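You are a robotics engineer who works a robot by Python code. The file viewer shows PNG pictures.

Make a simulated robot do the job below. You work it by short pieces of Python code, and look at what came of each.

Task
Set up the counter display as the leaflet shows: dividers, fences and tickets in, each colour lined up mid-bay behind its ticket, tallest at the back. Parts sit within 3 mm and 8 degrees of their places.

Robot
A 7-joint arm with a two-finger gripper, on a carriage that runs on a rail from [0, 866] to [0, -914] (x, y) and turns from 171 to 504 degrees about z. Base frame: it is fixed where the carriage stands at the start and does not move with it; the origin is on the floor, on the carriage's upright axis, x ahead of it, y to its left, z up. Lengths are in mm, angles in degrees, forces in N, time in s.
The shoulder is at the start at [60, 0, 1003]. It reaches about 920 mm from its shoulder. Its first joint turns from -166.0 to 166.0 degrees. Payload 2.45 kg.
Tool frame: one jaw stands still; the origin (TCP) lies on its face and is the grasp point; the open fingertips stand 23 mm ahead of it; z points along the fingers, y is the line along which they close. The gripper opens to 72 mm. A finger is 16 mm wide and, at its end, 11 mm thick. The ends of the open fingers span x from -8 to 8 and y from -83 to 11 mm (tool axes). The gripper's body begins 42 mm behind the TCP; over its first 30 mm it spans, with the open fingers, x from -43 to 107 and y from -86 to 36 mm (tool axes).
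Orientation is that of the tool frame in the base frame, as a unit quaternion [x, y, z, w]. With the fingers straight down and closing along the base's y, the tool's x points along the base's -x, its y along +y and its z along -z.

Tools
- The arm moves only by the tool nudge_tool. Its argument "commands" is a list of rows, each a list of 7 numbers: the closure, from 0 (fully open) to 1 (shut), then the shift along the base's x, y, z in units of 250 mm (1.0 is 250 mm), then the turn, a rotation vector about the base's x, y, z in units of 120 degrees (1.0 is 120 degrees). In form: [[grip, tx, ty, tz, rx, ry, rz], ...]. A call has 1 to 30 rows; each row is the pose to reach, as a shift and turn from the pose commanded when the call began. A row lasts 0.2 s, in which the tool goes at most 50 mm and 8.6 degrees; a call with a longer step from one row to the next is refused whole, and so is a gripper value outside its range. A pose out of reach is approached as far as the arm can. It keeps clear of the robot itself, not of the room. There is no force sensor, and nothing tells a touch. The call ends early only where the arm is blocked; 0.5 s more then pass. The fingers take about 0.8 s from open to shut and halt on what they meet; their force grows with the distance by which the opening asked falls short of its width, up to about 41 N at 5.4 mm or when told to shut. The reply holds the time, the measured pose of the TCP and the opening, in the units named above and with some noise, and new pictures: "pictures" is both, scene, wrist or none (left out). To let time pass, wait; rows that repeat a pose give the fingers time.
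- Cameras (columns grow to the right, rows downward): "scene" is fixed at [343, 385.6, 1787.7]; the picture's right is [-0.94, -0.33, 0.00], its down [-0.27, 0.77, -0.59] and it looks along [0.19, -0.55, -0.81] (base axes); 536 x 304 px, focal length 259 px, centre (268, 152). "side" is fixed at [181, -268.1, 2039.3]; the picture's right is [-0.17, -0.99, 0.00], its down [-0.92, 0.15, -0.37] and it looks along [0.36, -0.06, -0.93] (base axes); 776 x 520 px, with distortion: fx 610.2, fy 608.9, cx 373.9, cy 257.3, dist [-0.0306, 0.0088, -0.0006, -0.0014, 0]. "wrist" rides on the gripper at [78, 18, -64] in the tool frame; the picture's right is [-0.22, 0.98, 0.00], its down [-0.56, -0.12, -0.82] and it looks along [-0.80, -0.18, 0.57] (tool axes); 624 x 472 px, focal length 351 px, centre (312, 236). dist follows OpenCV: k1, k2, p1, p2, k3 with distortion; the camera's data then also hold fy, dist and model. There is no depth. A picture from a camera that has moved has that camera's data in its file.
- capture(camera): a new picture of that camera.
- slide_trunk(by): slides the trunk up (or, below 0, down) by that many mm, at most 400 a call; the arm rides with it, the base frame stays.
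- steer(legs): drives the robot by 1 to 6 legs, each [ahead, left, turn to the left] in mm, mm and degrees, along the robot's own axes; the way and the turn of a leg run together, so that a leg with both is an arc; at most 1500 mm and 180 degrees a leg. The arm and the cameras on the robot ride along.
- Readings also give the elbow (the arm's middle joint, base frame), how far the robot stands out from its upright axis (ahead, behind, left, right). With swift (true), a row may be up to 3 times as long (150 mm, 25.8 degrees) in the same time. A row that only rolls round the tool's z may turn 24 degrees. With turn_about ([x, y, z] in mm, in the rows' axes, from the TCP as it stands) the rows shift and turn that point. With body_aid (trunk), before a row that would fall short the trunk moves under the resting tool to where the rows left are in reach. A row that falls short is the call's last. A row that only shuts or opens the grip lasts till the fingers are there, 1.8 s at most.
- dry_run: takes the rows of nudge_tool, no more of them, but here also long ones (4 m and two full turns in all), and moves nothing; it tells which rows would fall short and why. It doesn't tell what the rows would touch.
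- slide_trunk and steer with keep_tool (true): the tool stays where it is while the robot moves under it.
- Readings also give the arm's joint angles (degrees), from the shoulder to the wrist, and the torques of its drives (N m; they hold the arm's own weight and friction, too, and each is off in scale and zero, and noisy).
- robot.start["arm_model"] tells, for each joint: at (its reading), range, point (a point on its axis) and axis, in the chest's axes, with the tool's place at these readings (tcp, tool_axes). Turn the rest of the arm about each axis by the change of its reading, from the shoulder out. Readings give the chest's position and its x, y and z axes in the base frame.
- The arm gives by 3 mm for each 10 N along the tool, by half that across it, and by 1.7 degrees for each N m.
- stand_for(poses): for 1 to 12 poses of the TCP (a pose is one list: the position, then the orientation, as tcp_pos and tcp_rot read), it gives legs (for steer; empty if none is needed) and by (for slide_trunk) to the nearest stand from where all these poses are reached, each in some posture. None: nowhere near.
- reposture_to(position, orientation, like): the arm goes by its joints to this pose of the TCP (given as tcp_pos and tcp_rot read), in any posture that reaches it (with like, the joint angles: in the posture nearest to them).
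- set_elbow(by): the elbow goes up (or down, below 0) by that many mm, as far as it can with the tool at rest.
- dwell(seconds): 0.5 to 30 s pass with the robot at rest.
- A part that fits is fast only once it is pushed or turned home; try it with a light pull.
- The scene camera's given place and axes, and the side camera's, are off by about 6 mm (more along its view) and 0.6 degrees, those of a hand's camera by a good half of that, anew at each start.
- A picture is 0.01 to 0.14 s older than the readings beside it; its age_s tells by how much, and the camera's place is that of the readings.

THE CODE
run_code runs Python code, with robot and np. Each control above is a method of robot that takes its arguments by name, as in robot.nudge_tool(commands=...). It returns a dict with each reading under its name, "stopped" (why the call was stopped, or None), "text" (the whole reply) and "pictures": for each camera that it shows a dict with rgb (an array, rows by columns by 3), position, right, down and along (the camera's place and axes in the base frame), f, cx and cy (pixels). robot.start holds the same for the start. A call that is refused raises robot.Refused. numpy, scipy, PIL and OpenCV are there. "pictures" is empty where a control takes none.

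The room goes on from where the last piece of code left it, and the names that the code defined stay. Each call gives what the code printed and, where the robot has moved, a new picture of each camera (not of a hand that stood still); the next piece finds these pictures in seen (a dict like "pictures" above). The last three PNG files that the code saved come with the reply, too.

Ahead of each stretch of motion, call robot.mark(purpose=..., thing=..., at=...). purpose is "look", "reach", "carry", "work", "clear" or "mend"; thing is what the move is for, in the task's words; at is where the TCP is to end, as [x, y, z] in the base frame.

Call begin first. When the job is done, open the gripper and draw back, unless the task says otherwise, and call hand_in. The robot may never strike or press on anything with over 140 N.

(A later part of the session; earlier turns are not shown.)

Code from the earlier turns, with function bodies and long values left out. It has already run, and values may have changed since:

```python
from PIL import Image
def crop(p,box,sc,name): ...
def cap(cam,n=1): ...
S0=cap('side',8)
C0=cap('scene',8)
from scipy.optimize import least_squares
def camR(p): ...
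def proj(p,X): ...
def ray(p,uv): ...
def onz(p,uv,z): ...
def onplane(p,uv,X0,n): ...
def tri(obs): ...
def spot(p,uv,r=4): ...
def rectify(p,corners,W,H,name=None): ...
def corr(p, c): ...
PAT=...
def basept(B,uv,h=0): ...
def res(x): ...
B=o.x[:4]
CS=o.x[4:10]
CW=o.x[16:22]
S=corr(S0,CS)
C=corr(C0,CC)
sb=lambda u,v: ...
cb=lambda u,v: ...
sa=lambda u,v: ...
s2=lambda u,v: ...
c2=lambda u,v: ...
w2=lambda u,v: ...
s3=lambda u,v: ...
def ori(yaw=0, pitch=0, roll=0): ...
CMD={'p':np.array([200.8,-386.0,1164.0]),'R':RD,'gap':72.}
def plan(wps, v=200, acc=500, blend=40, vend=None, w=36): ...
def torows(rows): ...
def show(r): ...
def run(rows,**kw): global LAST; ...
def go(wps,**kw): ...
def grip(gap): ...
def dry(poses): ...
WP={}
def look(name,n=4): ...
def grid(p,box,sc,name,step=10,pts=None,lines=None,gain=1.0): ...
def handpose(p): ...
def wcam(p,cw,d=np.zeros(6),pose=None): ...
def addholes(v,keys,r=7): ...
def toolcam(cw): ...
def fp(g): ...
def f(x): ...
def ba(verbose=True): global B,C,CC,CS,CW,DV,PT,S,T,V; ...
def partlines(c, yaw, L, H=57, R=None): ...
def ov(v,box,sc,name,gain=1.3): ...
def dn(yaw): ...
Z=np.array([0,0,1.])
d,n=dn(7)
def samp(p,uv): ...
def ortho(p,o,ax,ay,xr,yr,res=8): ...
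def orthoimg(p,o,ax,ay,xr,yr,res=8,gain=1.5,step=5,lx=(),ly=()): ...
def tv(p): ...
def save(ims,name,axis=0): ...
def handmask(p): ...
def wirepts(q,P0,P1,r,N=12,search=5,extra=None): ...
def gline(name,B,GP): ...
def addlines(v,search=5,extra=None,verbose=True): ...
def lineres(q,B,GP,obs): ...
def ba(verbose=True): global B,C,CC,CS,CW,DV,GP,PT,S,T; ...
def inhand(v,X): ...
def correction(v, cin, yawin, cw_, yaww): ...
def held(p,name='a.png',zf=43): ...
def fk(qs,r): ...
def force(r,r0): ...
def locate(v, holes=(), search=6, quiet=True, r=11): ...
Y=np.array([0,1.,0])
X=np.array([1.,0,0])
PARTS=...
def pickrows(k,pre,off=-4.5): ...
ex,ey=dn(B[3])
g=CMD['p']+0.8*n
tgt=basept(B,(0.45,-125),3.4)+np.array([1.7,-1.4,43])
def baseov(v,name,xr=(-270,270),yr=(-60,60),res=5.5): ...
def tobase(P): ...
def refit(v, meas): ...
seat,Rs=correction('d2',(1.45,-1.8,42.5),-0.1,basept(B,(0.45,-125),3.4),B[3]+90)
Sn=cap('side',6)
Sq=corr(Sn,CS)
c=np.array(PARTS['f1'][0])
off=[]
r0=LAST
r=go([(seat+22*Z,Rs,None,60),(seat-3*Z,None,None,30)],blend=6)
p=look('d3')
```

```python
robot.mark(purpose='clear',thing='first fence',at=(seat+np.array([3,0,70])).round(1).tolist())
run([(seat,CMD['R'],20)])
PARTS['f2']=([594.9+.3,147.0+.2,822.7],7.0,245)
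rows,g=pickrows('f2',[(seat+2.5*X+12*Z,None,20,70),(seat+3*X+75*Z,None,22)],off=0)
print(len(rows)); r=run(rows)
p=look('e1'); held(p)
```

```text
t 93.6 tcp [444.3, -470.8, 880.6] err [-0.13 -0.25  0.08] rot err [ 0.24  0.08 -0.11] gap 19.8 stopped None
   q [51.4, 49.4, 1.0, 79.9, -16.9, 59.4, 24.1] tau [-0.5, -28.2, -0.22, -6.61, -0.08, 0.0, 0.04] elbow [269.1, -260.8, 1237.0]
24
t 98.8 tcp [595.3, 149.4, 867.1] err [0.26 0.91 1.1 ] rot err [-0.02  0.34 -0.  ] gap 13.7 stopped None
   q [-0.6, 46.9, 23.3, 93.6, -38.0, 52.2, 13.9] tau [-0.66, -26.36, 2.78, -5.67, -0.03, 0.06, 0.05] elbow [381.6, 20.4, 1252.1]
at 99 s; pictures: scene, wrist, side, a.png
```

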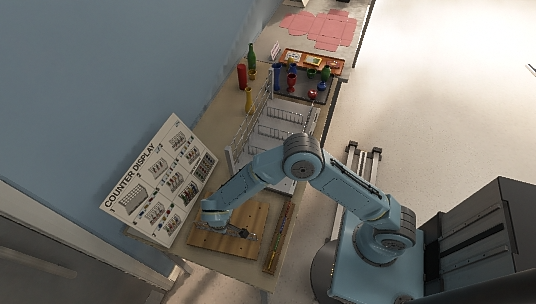

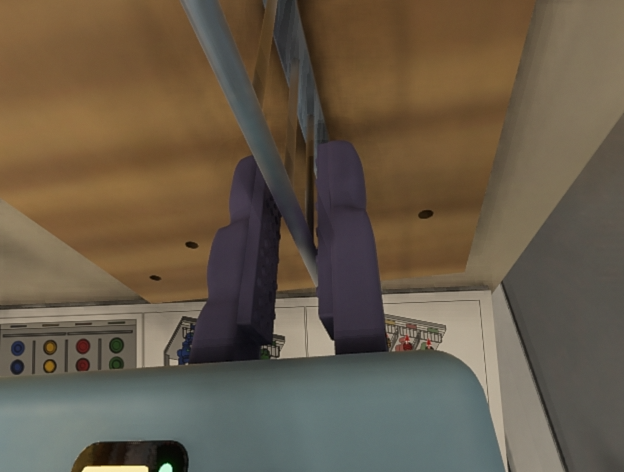

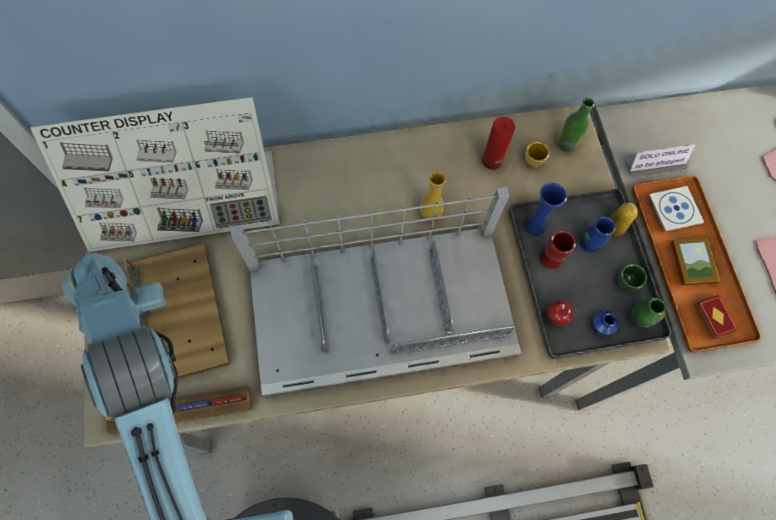

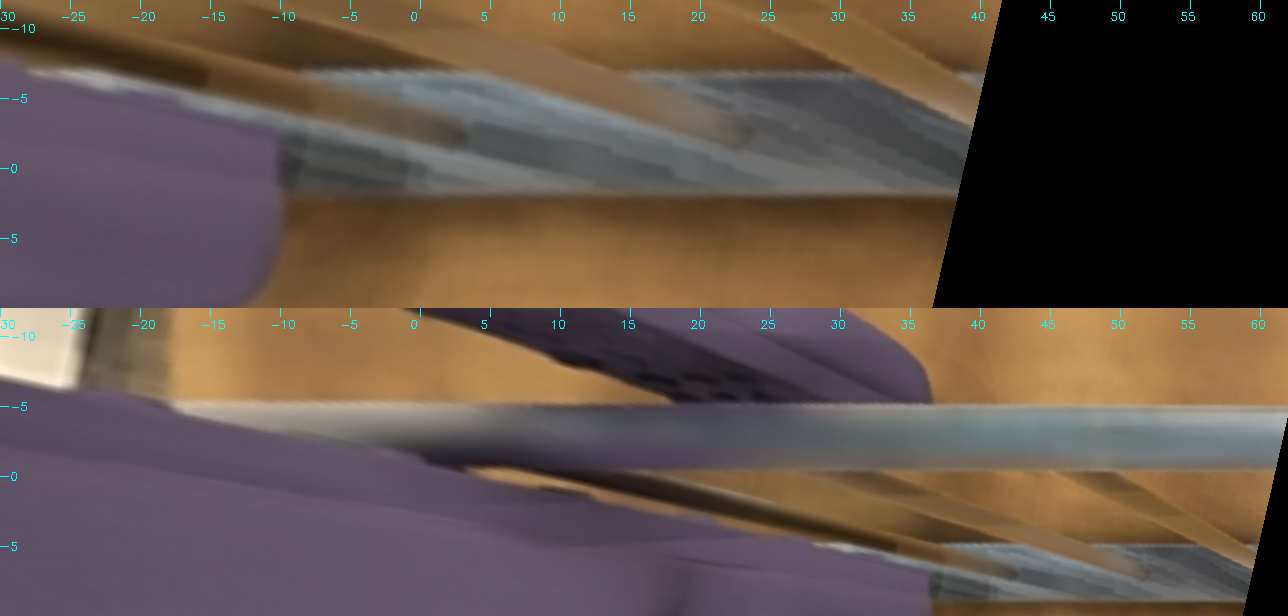

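```python
g=CMD['p']-0.5*n
r=run([(g,CMD['R'],12),(g,CMD['R'],0)])
tgt=basept(B,(0.45,125),3.4)+np.array([2.2,-2.0,43.5])
robot.mark(purpose='carry',thing='second fence',at=tgt.round(1).tolist())
r=go([(g+20*Z,None,None,50),(g+55*Z,None,None,160),((490,20,965),ori(-48)),(tgt+np.array([0,45,72]),ori(-90)),(tgt+32*Z,ori(-90.0),None,120)],v=230,blend=45,w=40)
p=look('e2'); V['e2']=wcam(p,CW); held(p)
baseov('e2','b.png',(-160,20),(-60,50),8)
```

```text
t 100.0 tcp [595.3, 148.4, 866.7] err [0.2  0.41 0.7 ] rot err [ 0.13 -0.22 -0.  ] gap 4.2 stopped None
   q [-0.5, 46.7, 23.2, 94.0, -37.9, 51.7, 14.1] tau [-0.72, -26.36, 3.43, -6.35, 0.01, 0.07, 0.03] elbow [379.1, 18.7, 1255.1]
t 104.5 tcp [443.8, -219.7, 914.6] err [-0.45  0.87  0.56] rot err [ 0.08  0.08 -0.  ] gap 4.2 stopped None
   q [31.3, 28.6, 1.7, 116.8, -11.7, 40.3, 51.1] tau [-0.98, -20.72, 0.07, -6.35, -0.11, 0.2, 0.08] elbow [257.3, -116.9, 1343.6]
at 104 s; pictures: scene, wrist, side, a.png, b.png
```

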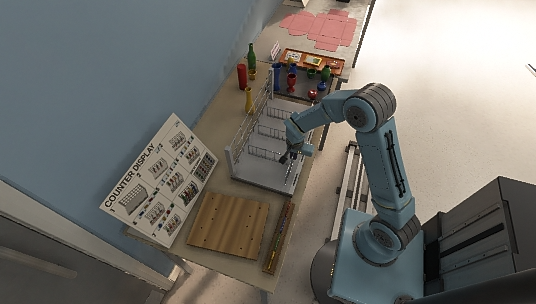

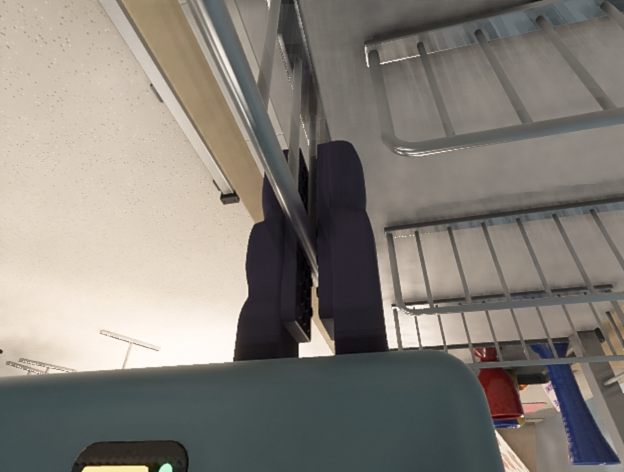

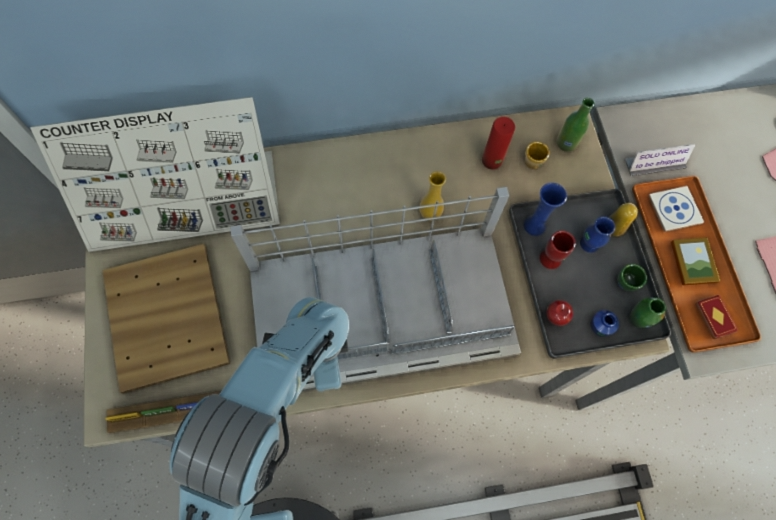

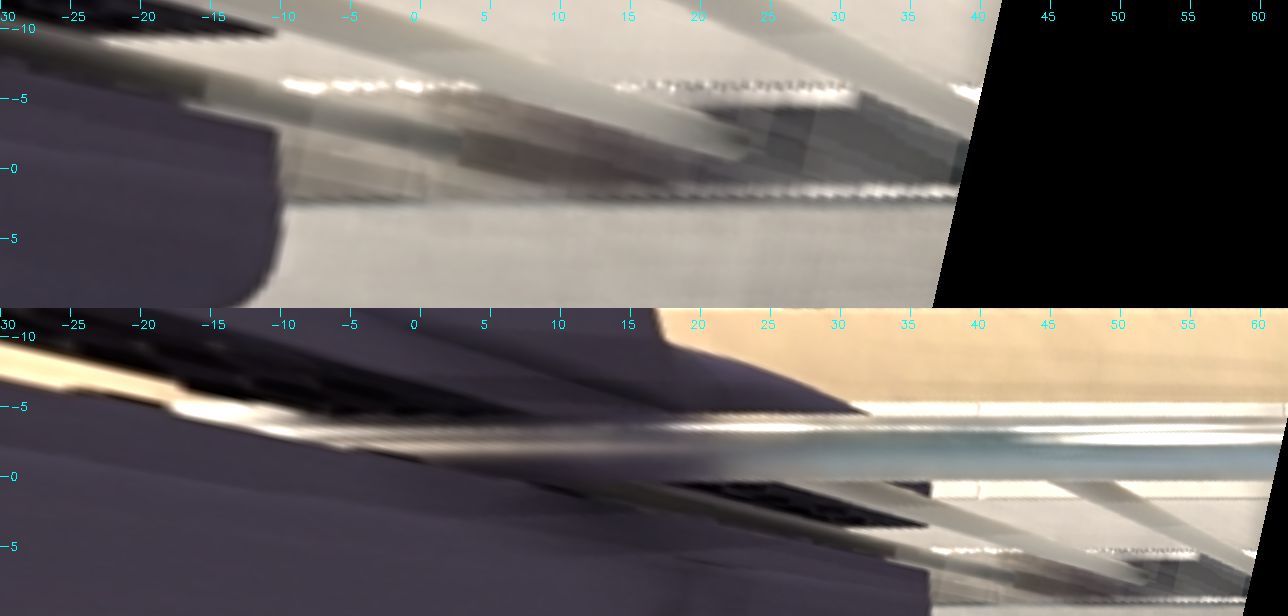

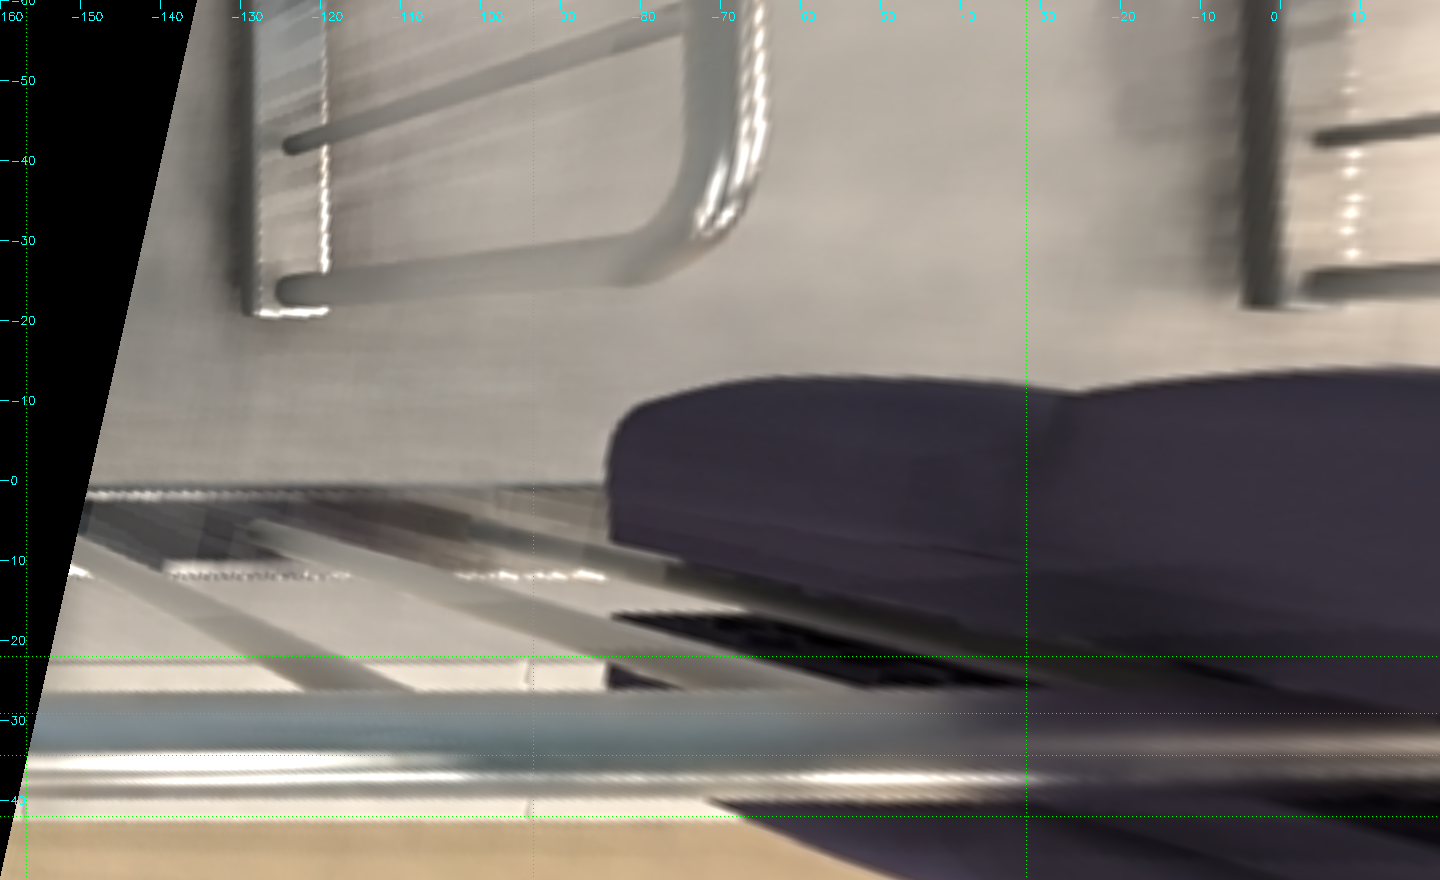

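```python
refit('e2',[(-148,22.7,0,None,21.9,.25),(-90,22.6,0,None,21.9,.25),(-155,42.7,0,None,41.8,.25),(-72,42.6,0,None,41.8,.25),(-93.9,24,0,-93.4,None,.3),(-157.3,41,0,-156.6,None,.4),(-123.7,-20.4,3.2,-125,-21.6,.6),(4.5,-21.5,3.2,0,-21.6,.8)])
seat,Rs=correction('e2',(2.1,-1.8,43.4),-0.1,basept(B,(0.45,125),3.4),B[3]+90); print(seat)
r0=LAST
r=go([(seat+22*Z,Rs,None,60),(seat-3*Z,None,None,30)],blend=6); print(force(r,r0))
p=look('e3'); V['e3']=wcam(p,CW); held(p); baseov('e3','b.png',(-160,20),(-60,50),8)
```

```text
e2 res [ 0.02 -0.29  0.31  0.03 -0.1  -0.42  0.1   0.93  0.26 -0.59] d [ 0.72 -0.59 -0.15 -0.01 -0.01 -0.02] hand [ 443.49 -220.17  914.03] -cmd [-0.77  0.4  -0.  ] [ 0.1   0.05 -0.09] sd [0.24 0.35 0.46 0.09 0.1  0.09]
shift [  0.4   -0.58 -32.1 ] dyaw 0.02
[ 444.66 -221.15  881.94]
t 107.7 tcp [444.3, -221.6, 882.5] err [-0.36 -0.45  3.56] rot err [ 0.08  0.08 -0.02] gap 4.2 stopped None
   q [30.9, 32.4, 1.2, 117.7, -10.2, 34.8, 52.5] tau [-1.14, -16.5, 1.02, -4.59, 0.23, -0.18, 0.05] elbow [275.1, -128.0, 1327.8]
[ 0.08 -0.93 10.77 -0.27  0.86 -0.05]
at 108 s; pictures: scene, wrist, side, a.png, b.png
```

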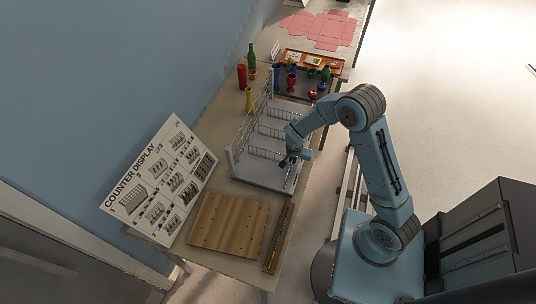

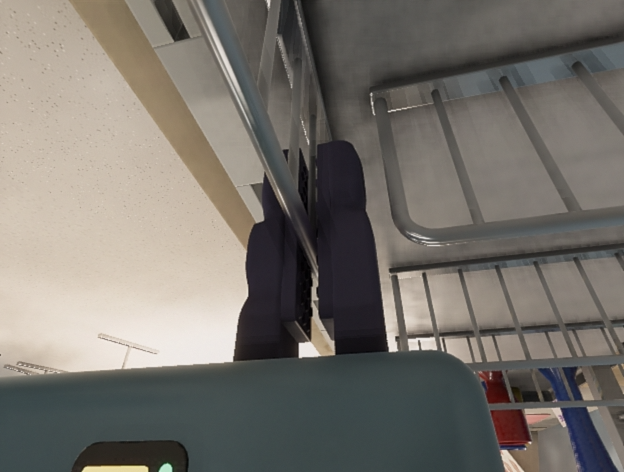

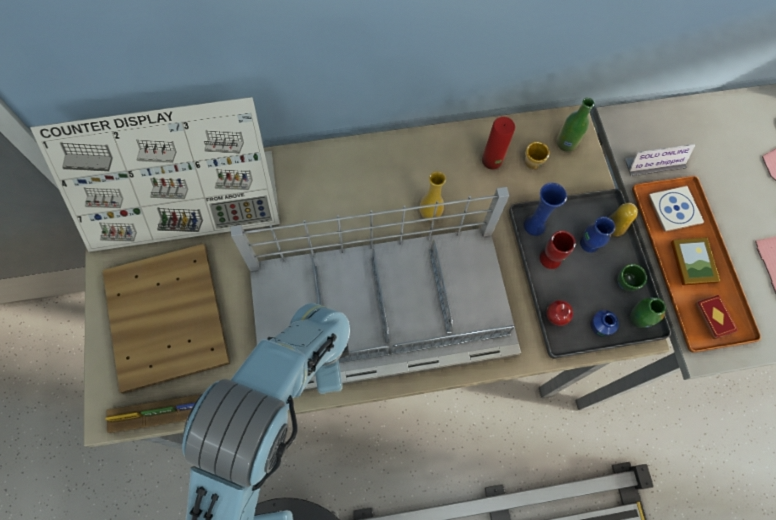

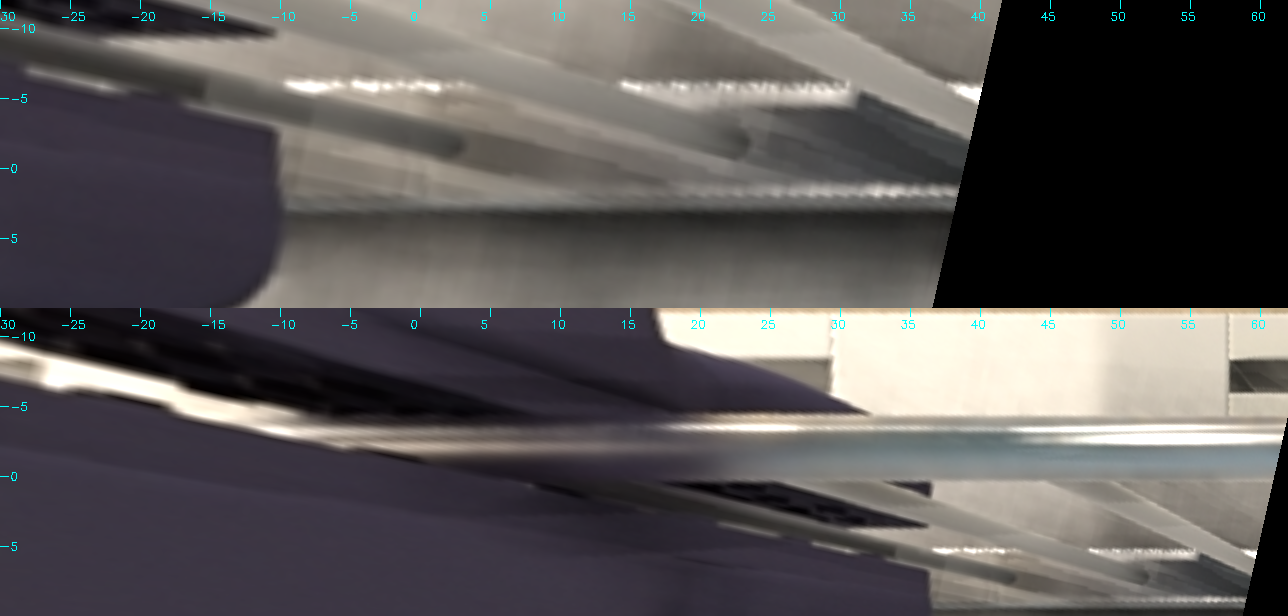

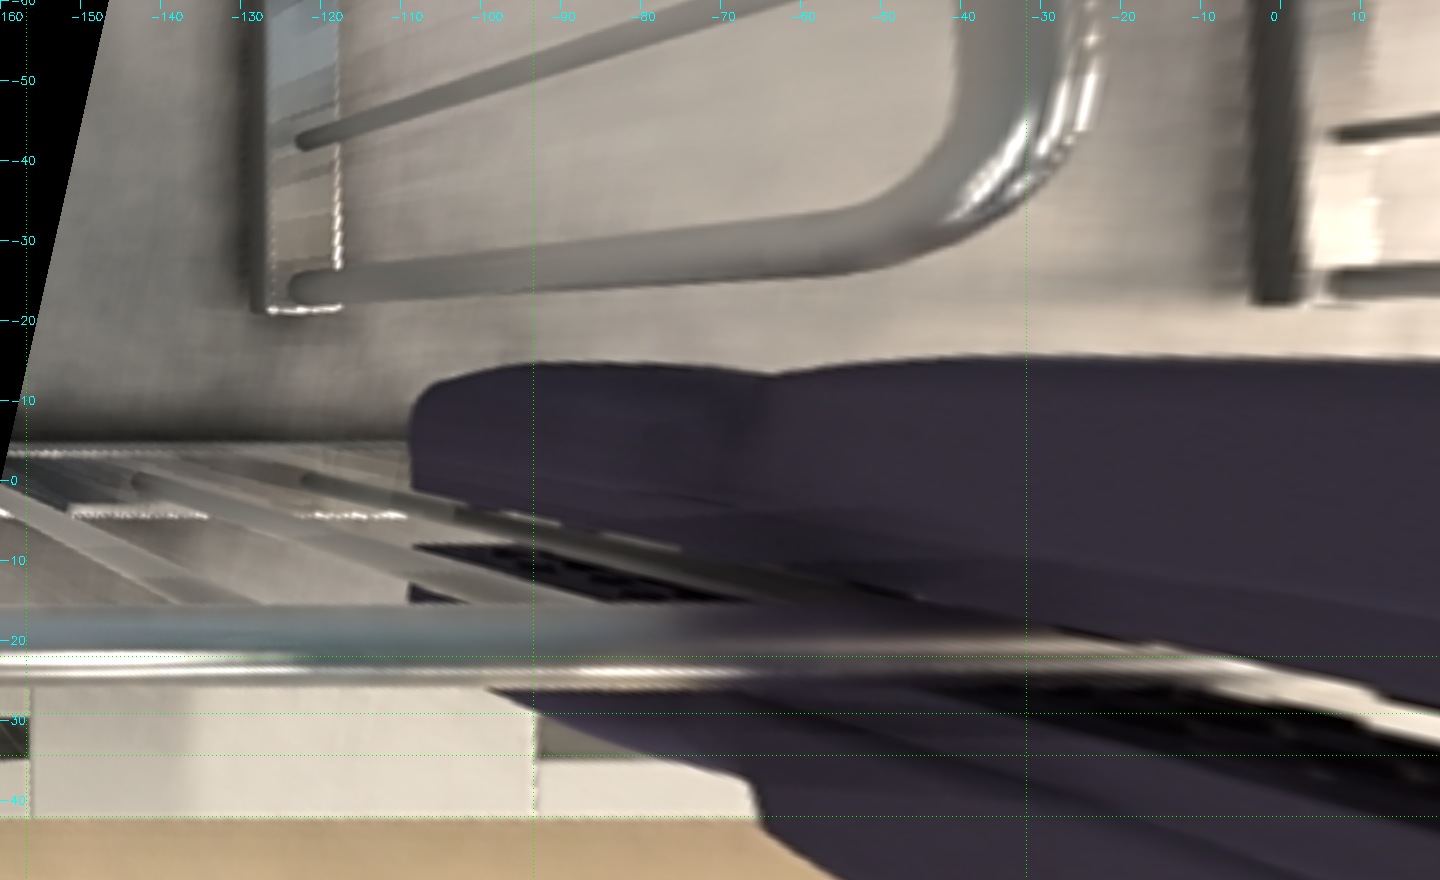

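```python
grid(S0,(100,380,260,440),9.5,'a.png',gain=1.5)
grid(C0,(255,195,302,280),14,'b.png',gain=1.5)
save([orthoimg(S,(403,80,z),-Y,-X,(-150,150),(-30,30),5,gain=1.5,step=10) for z in(820,842)]+[orthoimg(C,(403,80,z),-Y,-X,(-150,150),(-30,30),5,gain=1.5,step=10) for z in(820,842)],'c.png')
```

```text
at 108 s; pictures: a.png, b.png, c.png
```

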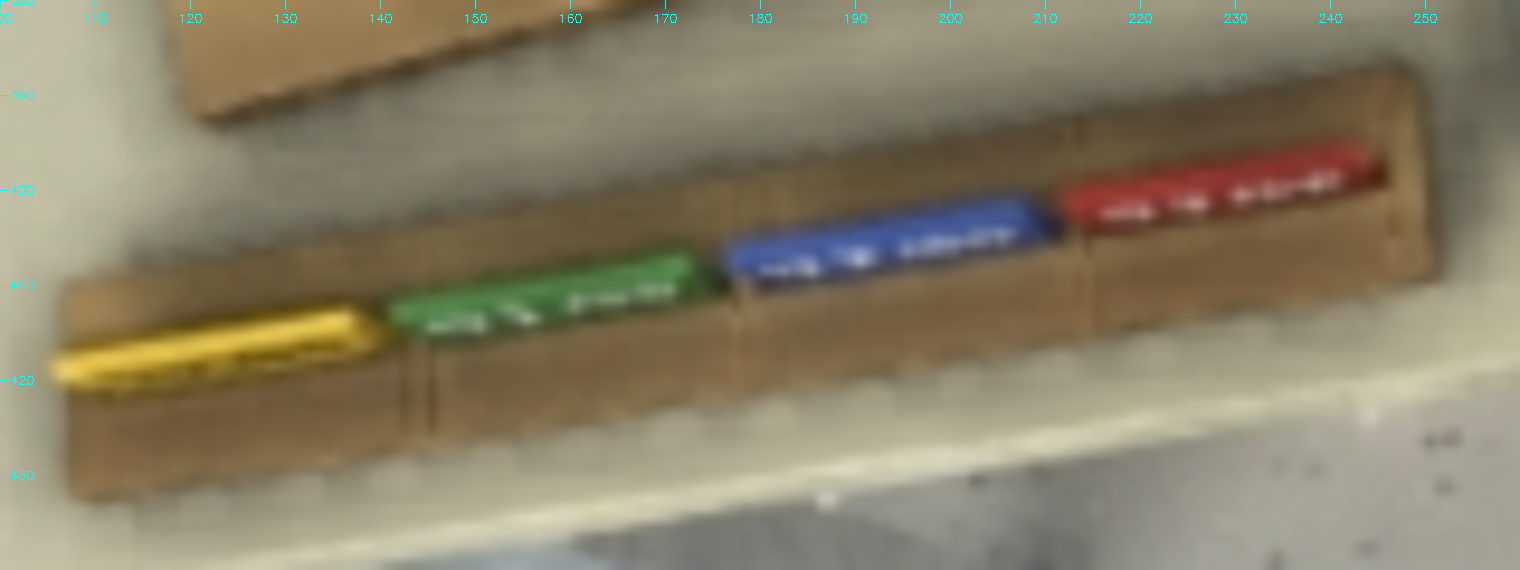

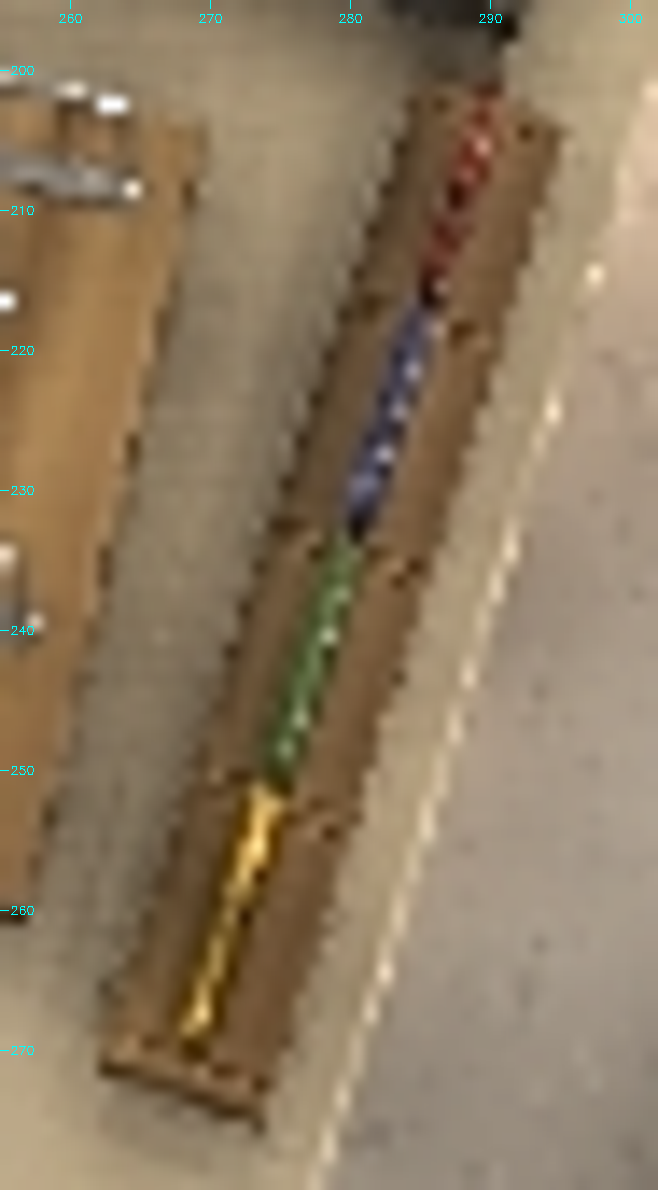

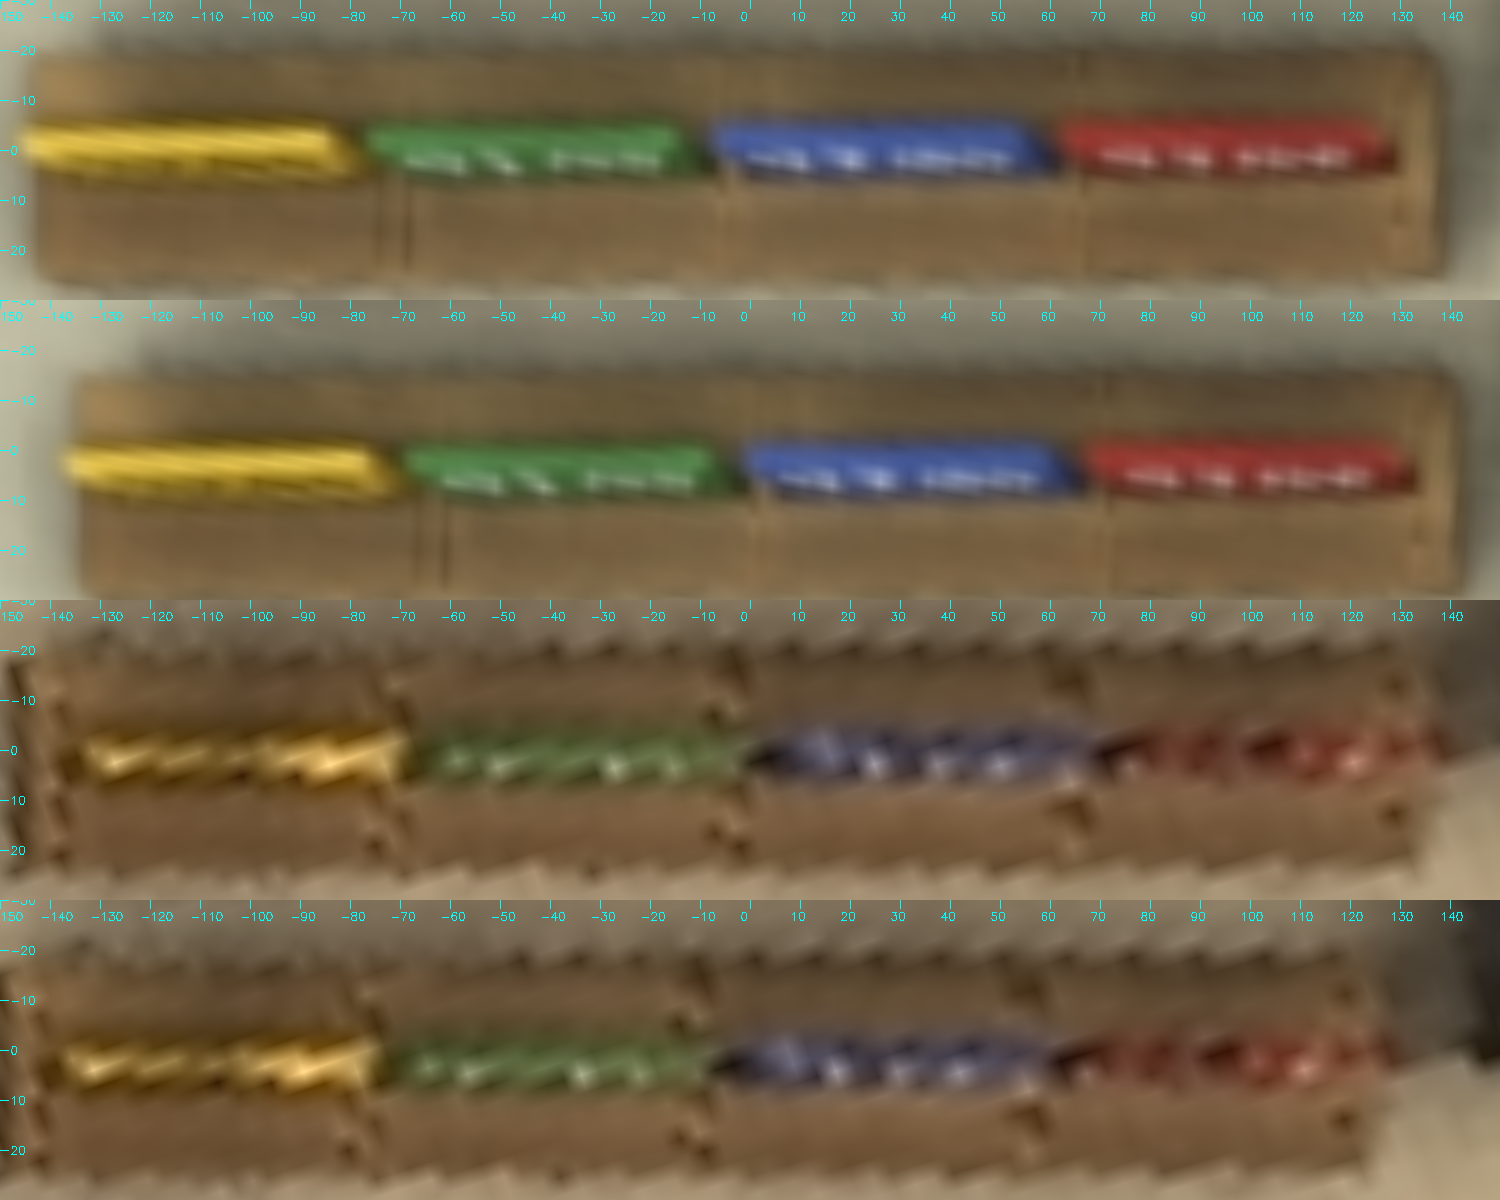

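```python
robot.mark(purpose='clear',thing='second fence',at=(seat+np.array([3,0,60])).round(1).tolist())
run([(seat,CMD['R'],20)])
robot.mark(purpose='reach',thing='red ticket',at=[404,-19,849])
r=go([(seat+2.5*X+12*Z,None,20,70),(seat+2*X+62*Z,None,20),((415,-70,938),ori(-90),20),((408,-22,905),ori(-90),20,140),((407.5,-19,878),None,20,80)],v=220,blend=30)
p=look('f1'); V['f1']=wcam(p,CW)
crop(p,(150,0,450,300),5,'a.png')
```

```text
t 108.4 tcp [444.5, -221.5, 882.3] err [-0.16 -0.35  0.36] rot err [ 0.16  0.16 -0.02] gap 19.8 stopped None
   q [30.8, 32.4, 1.1, 117.7, -10.3, 35.0, 52.5] tau [-0.4, -21.07, 0.06, -4.38, 0.06, 0.05, 0.09] elbow [274.7, -126.8, 1323.2]
t 112.3 tcp [406.2, -19.0, 878.1] err [-1.3  0.   0.1] rot err [-0.    0.16 -0.24] gap 19.8 stopped None
   q [5.2, 25.2, 2.5, 136.0, -8.7, 22.1, 84.5] tau [-0.31, -15.98, 0.56, -3.73, 0.13, 0.01, -0.03] elbow [267.8, -15.1, 1355.3]
at 112 s; pictures: scene, wrist, side, a.png
```

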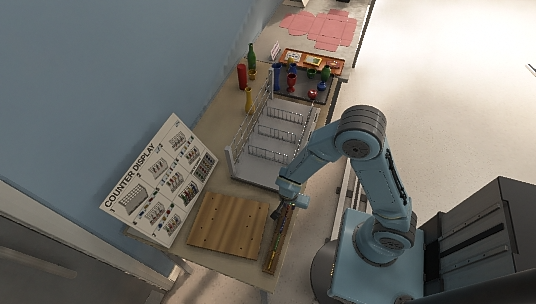

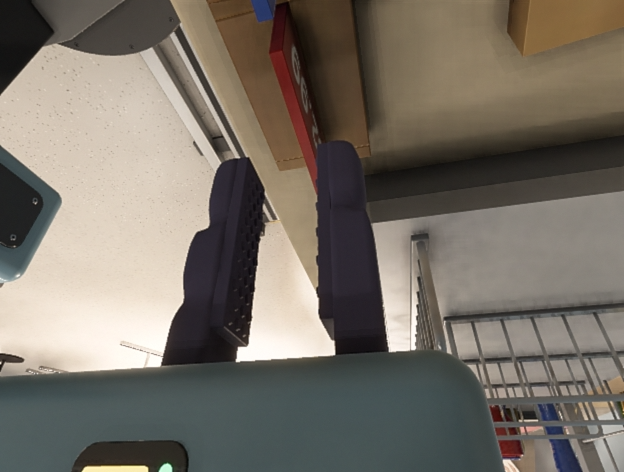

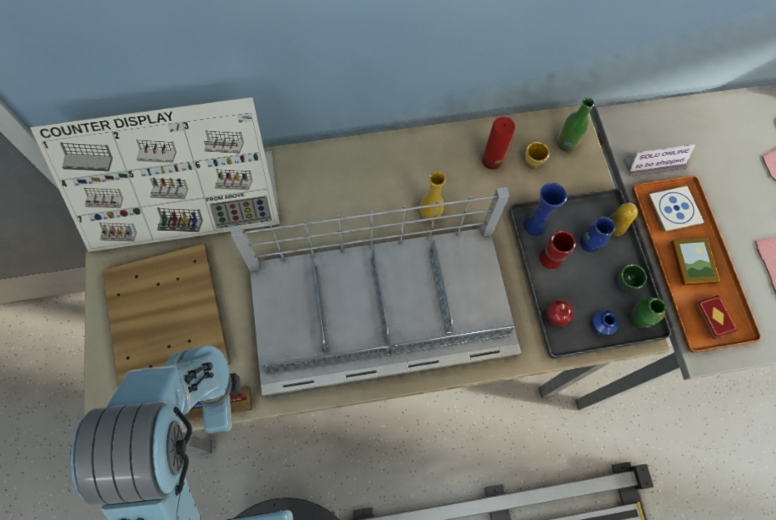

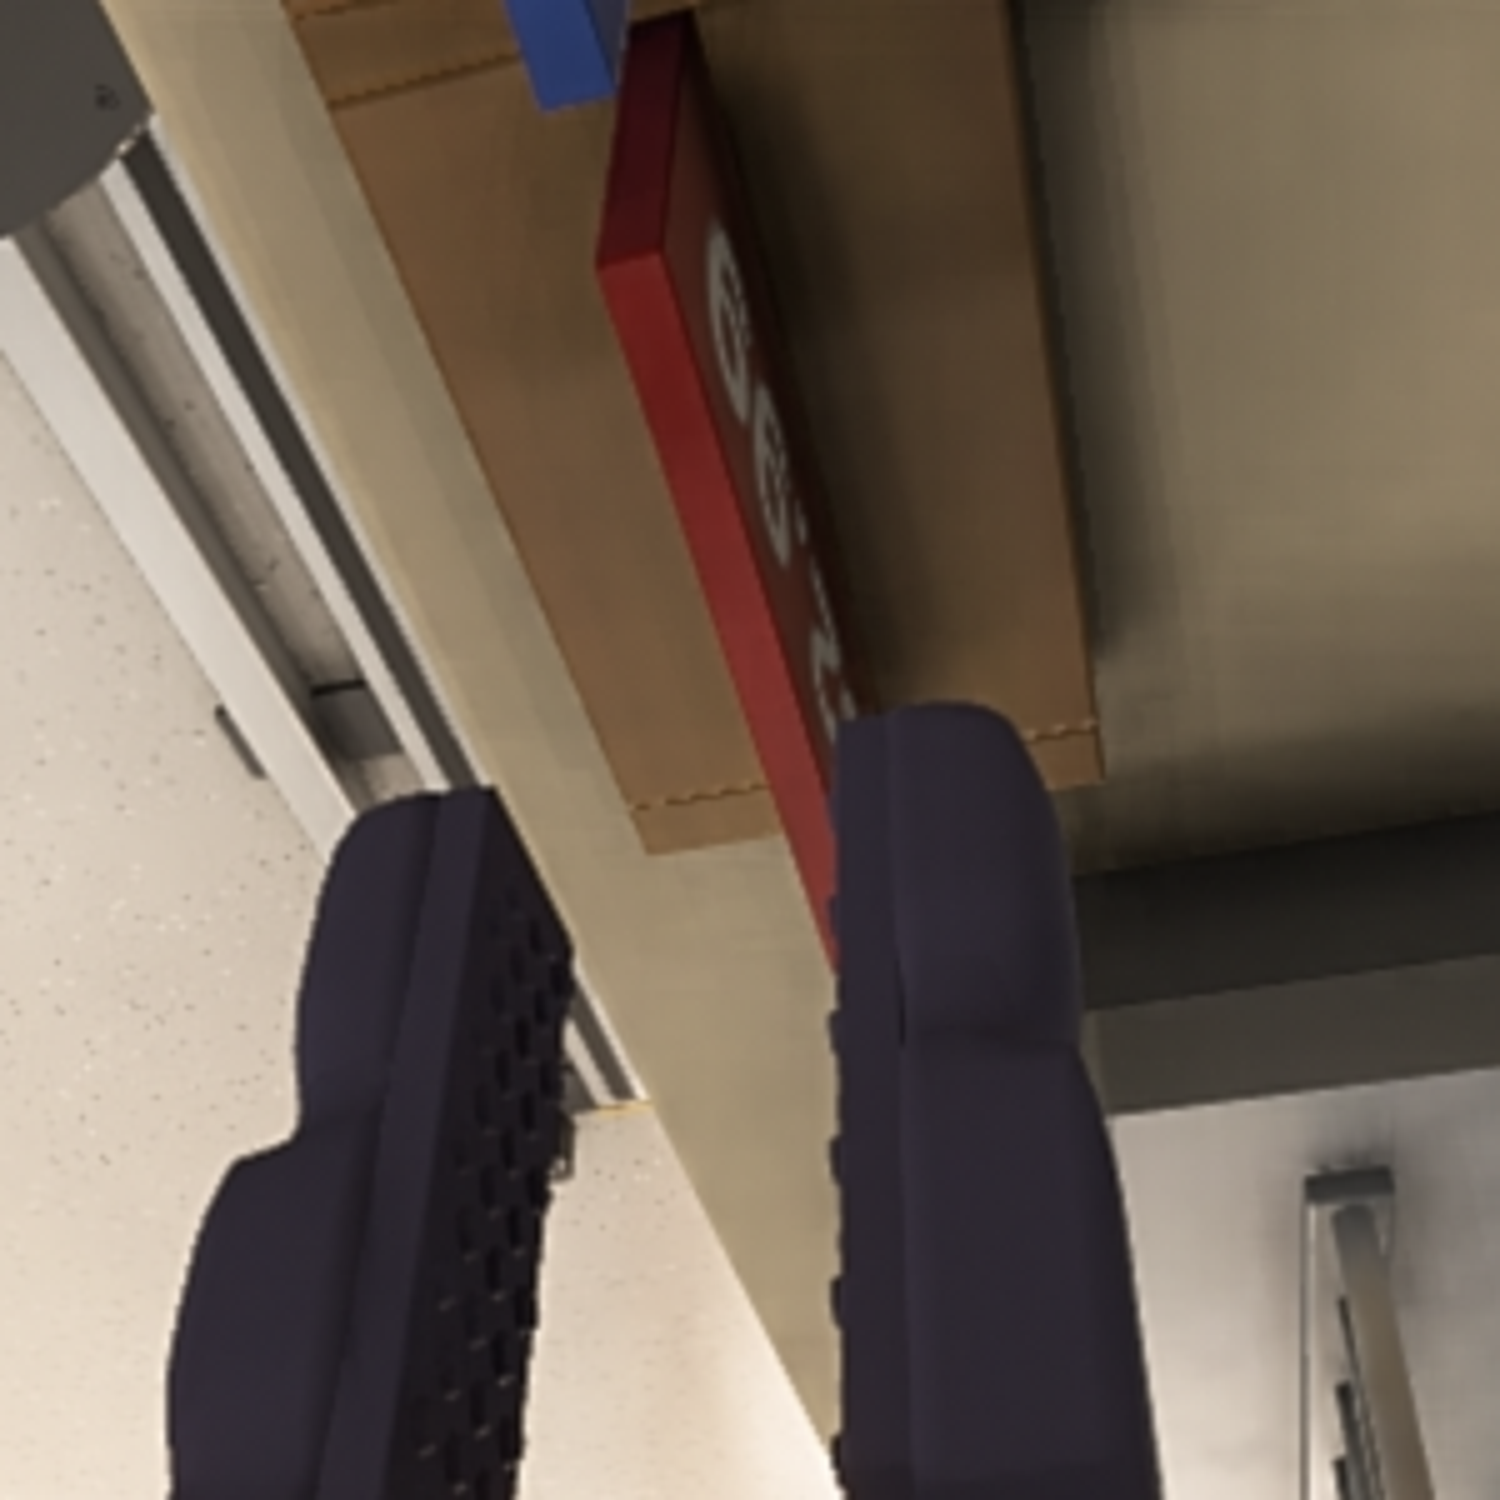

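```python
q=V['f1']
for z in(816,818,820): print(z,[onz(q,u,z)[:2] for u in[(216,21.4),(277,161.4),(369,144.6),(276,4.6),(288.4,2.4),(280,171),(370.6,156)]])
for z in(838,840,842,844): print(z,[onz(q,u,z)[:2] for u in[(269.6,53.4),(282.6,50),(258.2,22.6),(272.6,19),(317,194)]])
print(q['hand'][0])
```

```text
816 [array([378.74,  12.47]), array([379.45, -50.76]), array([422.65, -50.26]), array([399.42,  12.79]), array([403.41,  12.51]), array([378.97, -57.06]), array([422.73, -57.17])]
818 [array([379.44,  13.21]), array([380.15, -48.99]), array([422.64, -48.5 ]), array([399.79,  13.52]), array([403.71,  13.25]), array([379.67, -55.19]), array([422.72, -55.3 ])]
820 [array([380.14,  13.95]), array([380.84, -47.23]), array([422.63, -46.74]), array([400.15,  14.26]), array([404.01,  13.99]), array([380.37, -53.32]), array([422.71, -53.43])]
838 [array([397.76,   9.17]), array([401.71,   9.26]), array([397.44,  17.77]), array([401.51,  17.76]), array([398.13, -53.17])]
840 [array([398.24,  10.13]), array([402.11,  10.23]), array([397.93,  18.57]), array([401.91,  18.56]), array([398.6 , -50.97])]
842 [array([398.72,  11.1 ]), array([402.51,  11.19]), array([398.41,  19.37]), array([402.32,  19.35]), array([399.07, -48.77])]
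844 [array([399.2 ,  12.06]), array([402.91,  12.15]), array([398.9 ,  20.16]), array([402.73,  20.15]), array([399.54, -46.58])]
[406.51 -18.8  878.36]
at 112 s; pictures: none, as the robot has not moved
```

```python
g=np.array([404.5,-17.8,851.])
r=run(plan([(g+2*X+12*Z,None,16,80),(g,None,12,40)],blend=5)+[(g,CMD['R'],0)])
p=look('f2'); V['f2']=wcam(p,CW)
SL={'G':187.5,'R':62.5,'Y':-62.5,'B':-187.5}
tgt=basept(B,(-31.8,SL['R']))+np.array([2.4,0,0]); tgt[2]=868
robot.mark(purpose='carry',thing='red ticket',at=tgt.round(1).tolist())
r=go([(g+18*Z,None,None,50),(g+62*Z,None,None,160),(tgt+np.array([-2,45,42]),ori(-90.1)),(tgt+20*Z,None,None,100)],v=230,blend=30)
p=look('f3'); V['f3']=wcam(p,CW)
crop(WP['f2'],(200,0,400,260),5,'a.png'); crop(p,(200,0,400,260),5,'b.png')
```

```text
t 116.5 tcp [404.0, -19.2, 852.5] err [-0.5 -1.4  1.5] rot err [ 0.16  0.   -0.  ] gap 4.2 stopped None
   q [4.5, 29.3, 1.7, 137.0, -7.2, 15.9, 86.2] tau [-0.26, -17.27, 0.48, -3.0, 0.1, 0.07, -0.03] elbow [290.2, -17.5, 1339.4]
t 120.6 tcp [411.5, -281.4, 888.1] err [-0.52 -0.42  0.1 ] rot err [ 0.16 -0.    0.1 ] gap 4.2 stopped None
   q [40.3, 32.3, 2.1, 116.3, -11.6, 36.6, 44.1] tau [0.01, -20.13, 0.18, -5.22, -0.05, -0.03, -0.01] elbow [250.6, -163.0, 1324.9]
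at 121 s; pictures: scene, wrist, side, a.png, b.png
```

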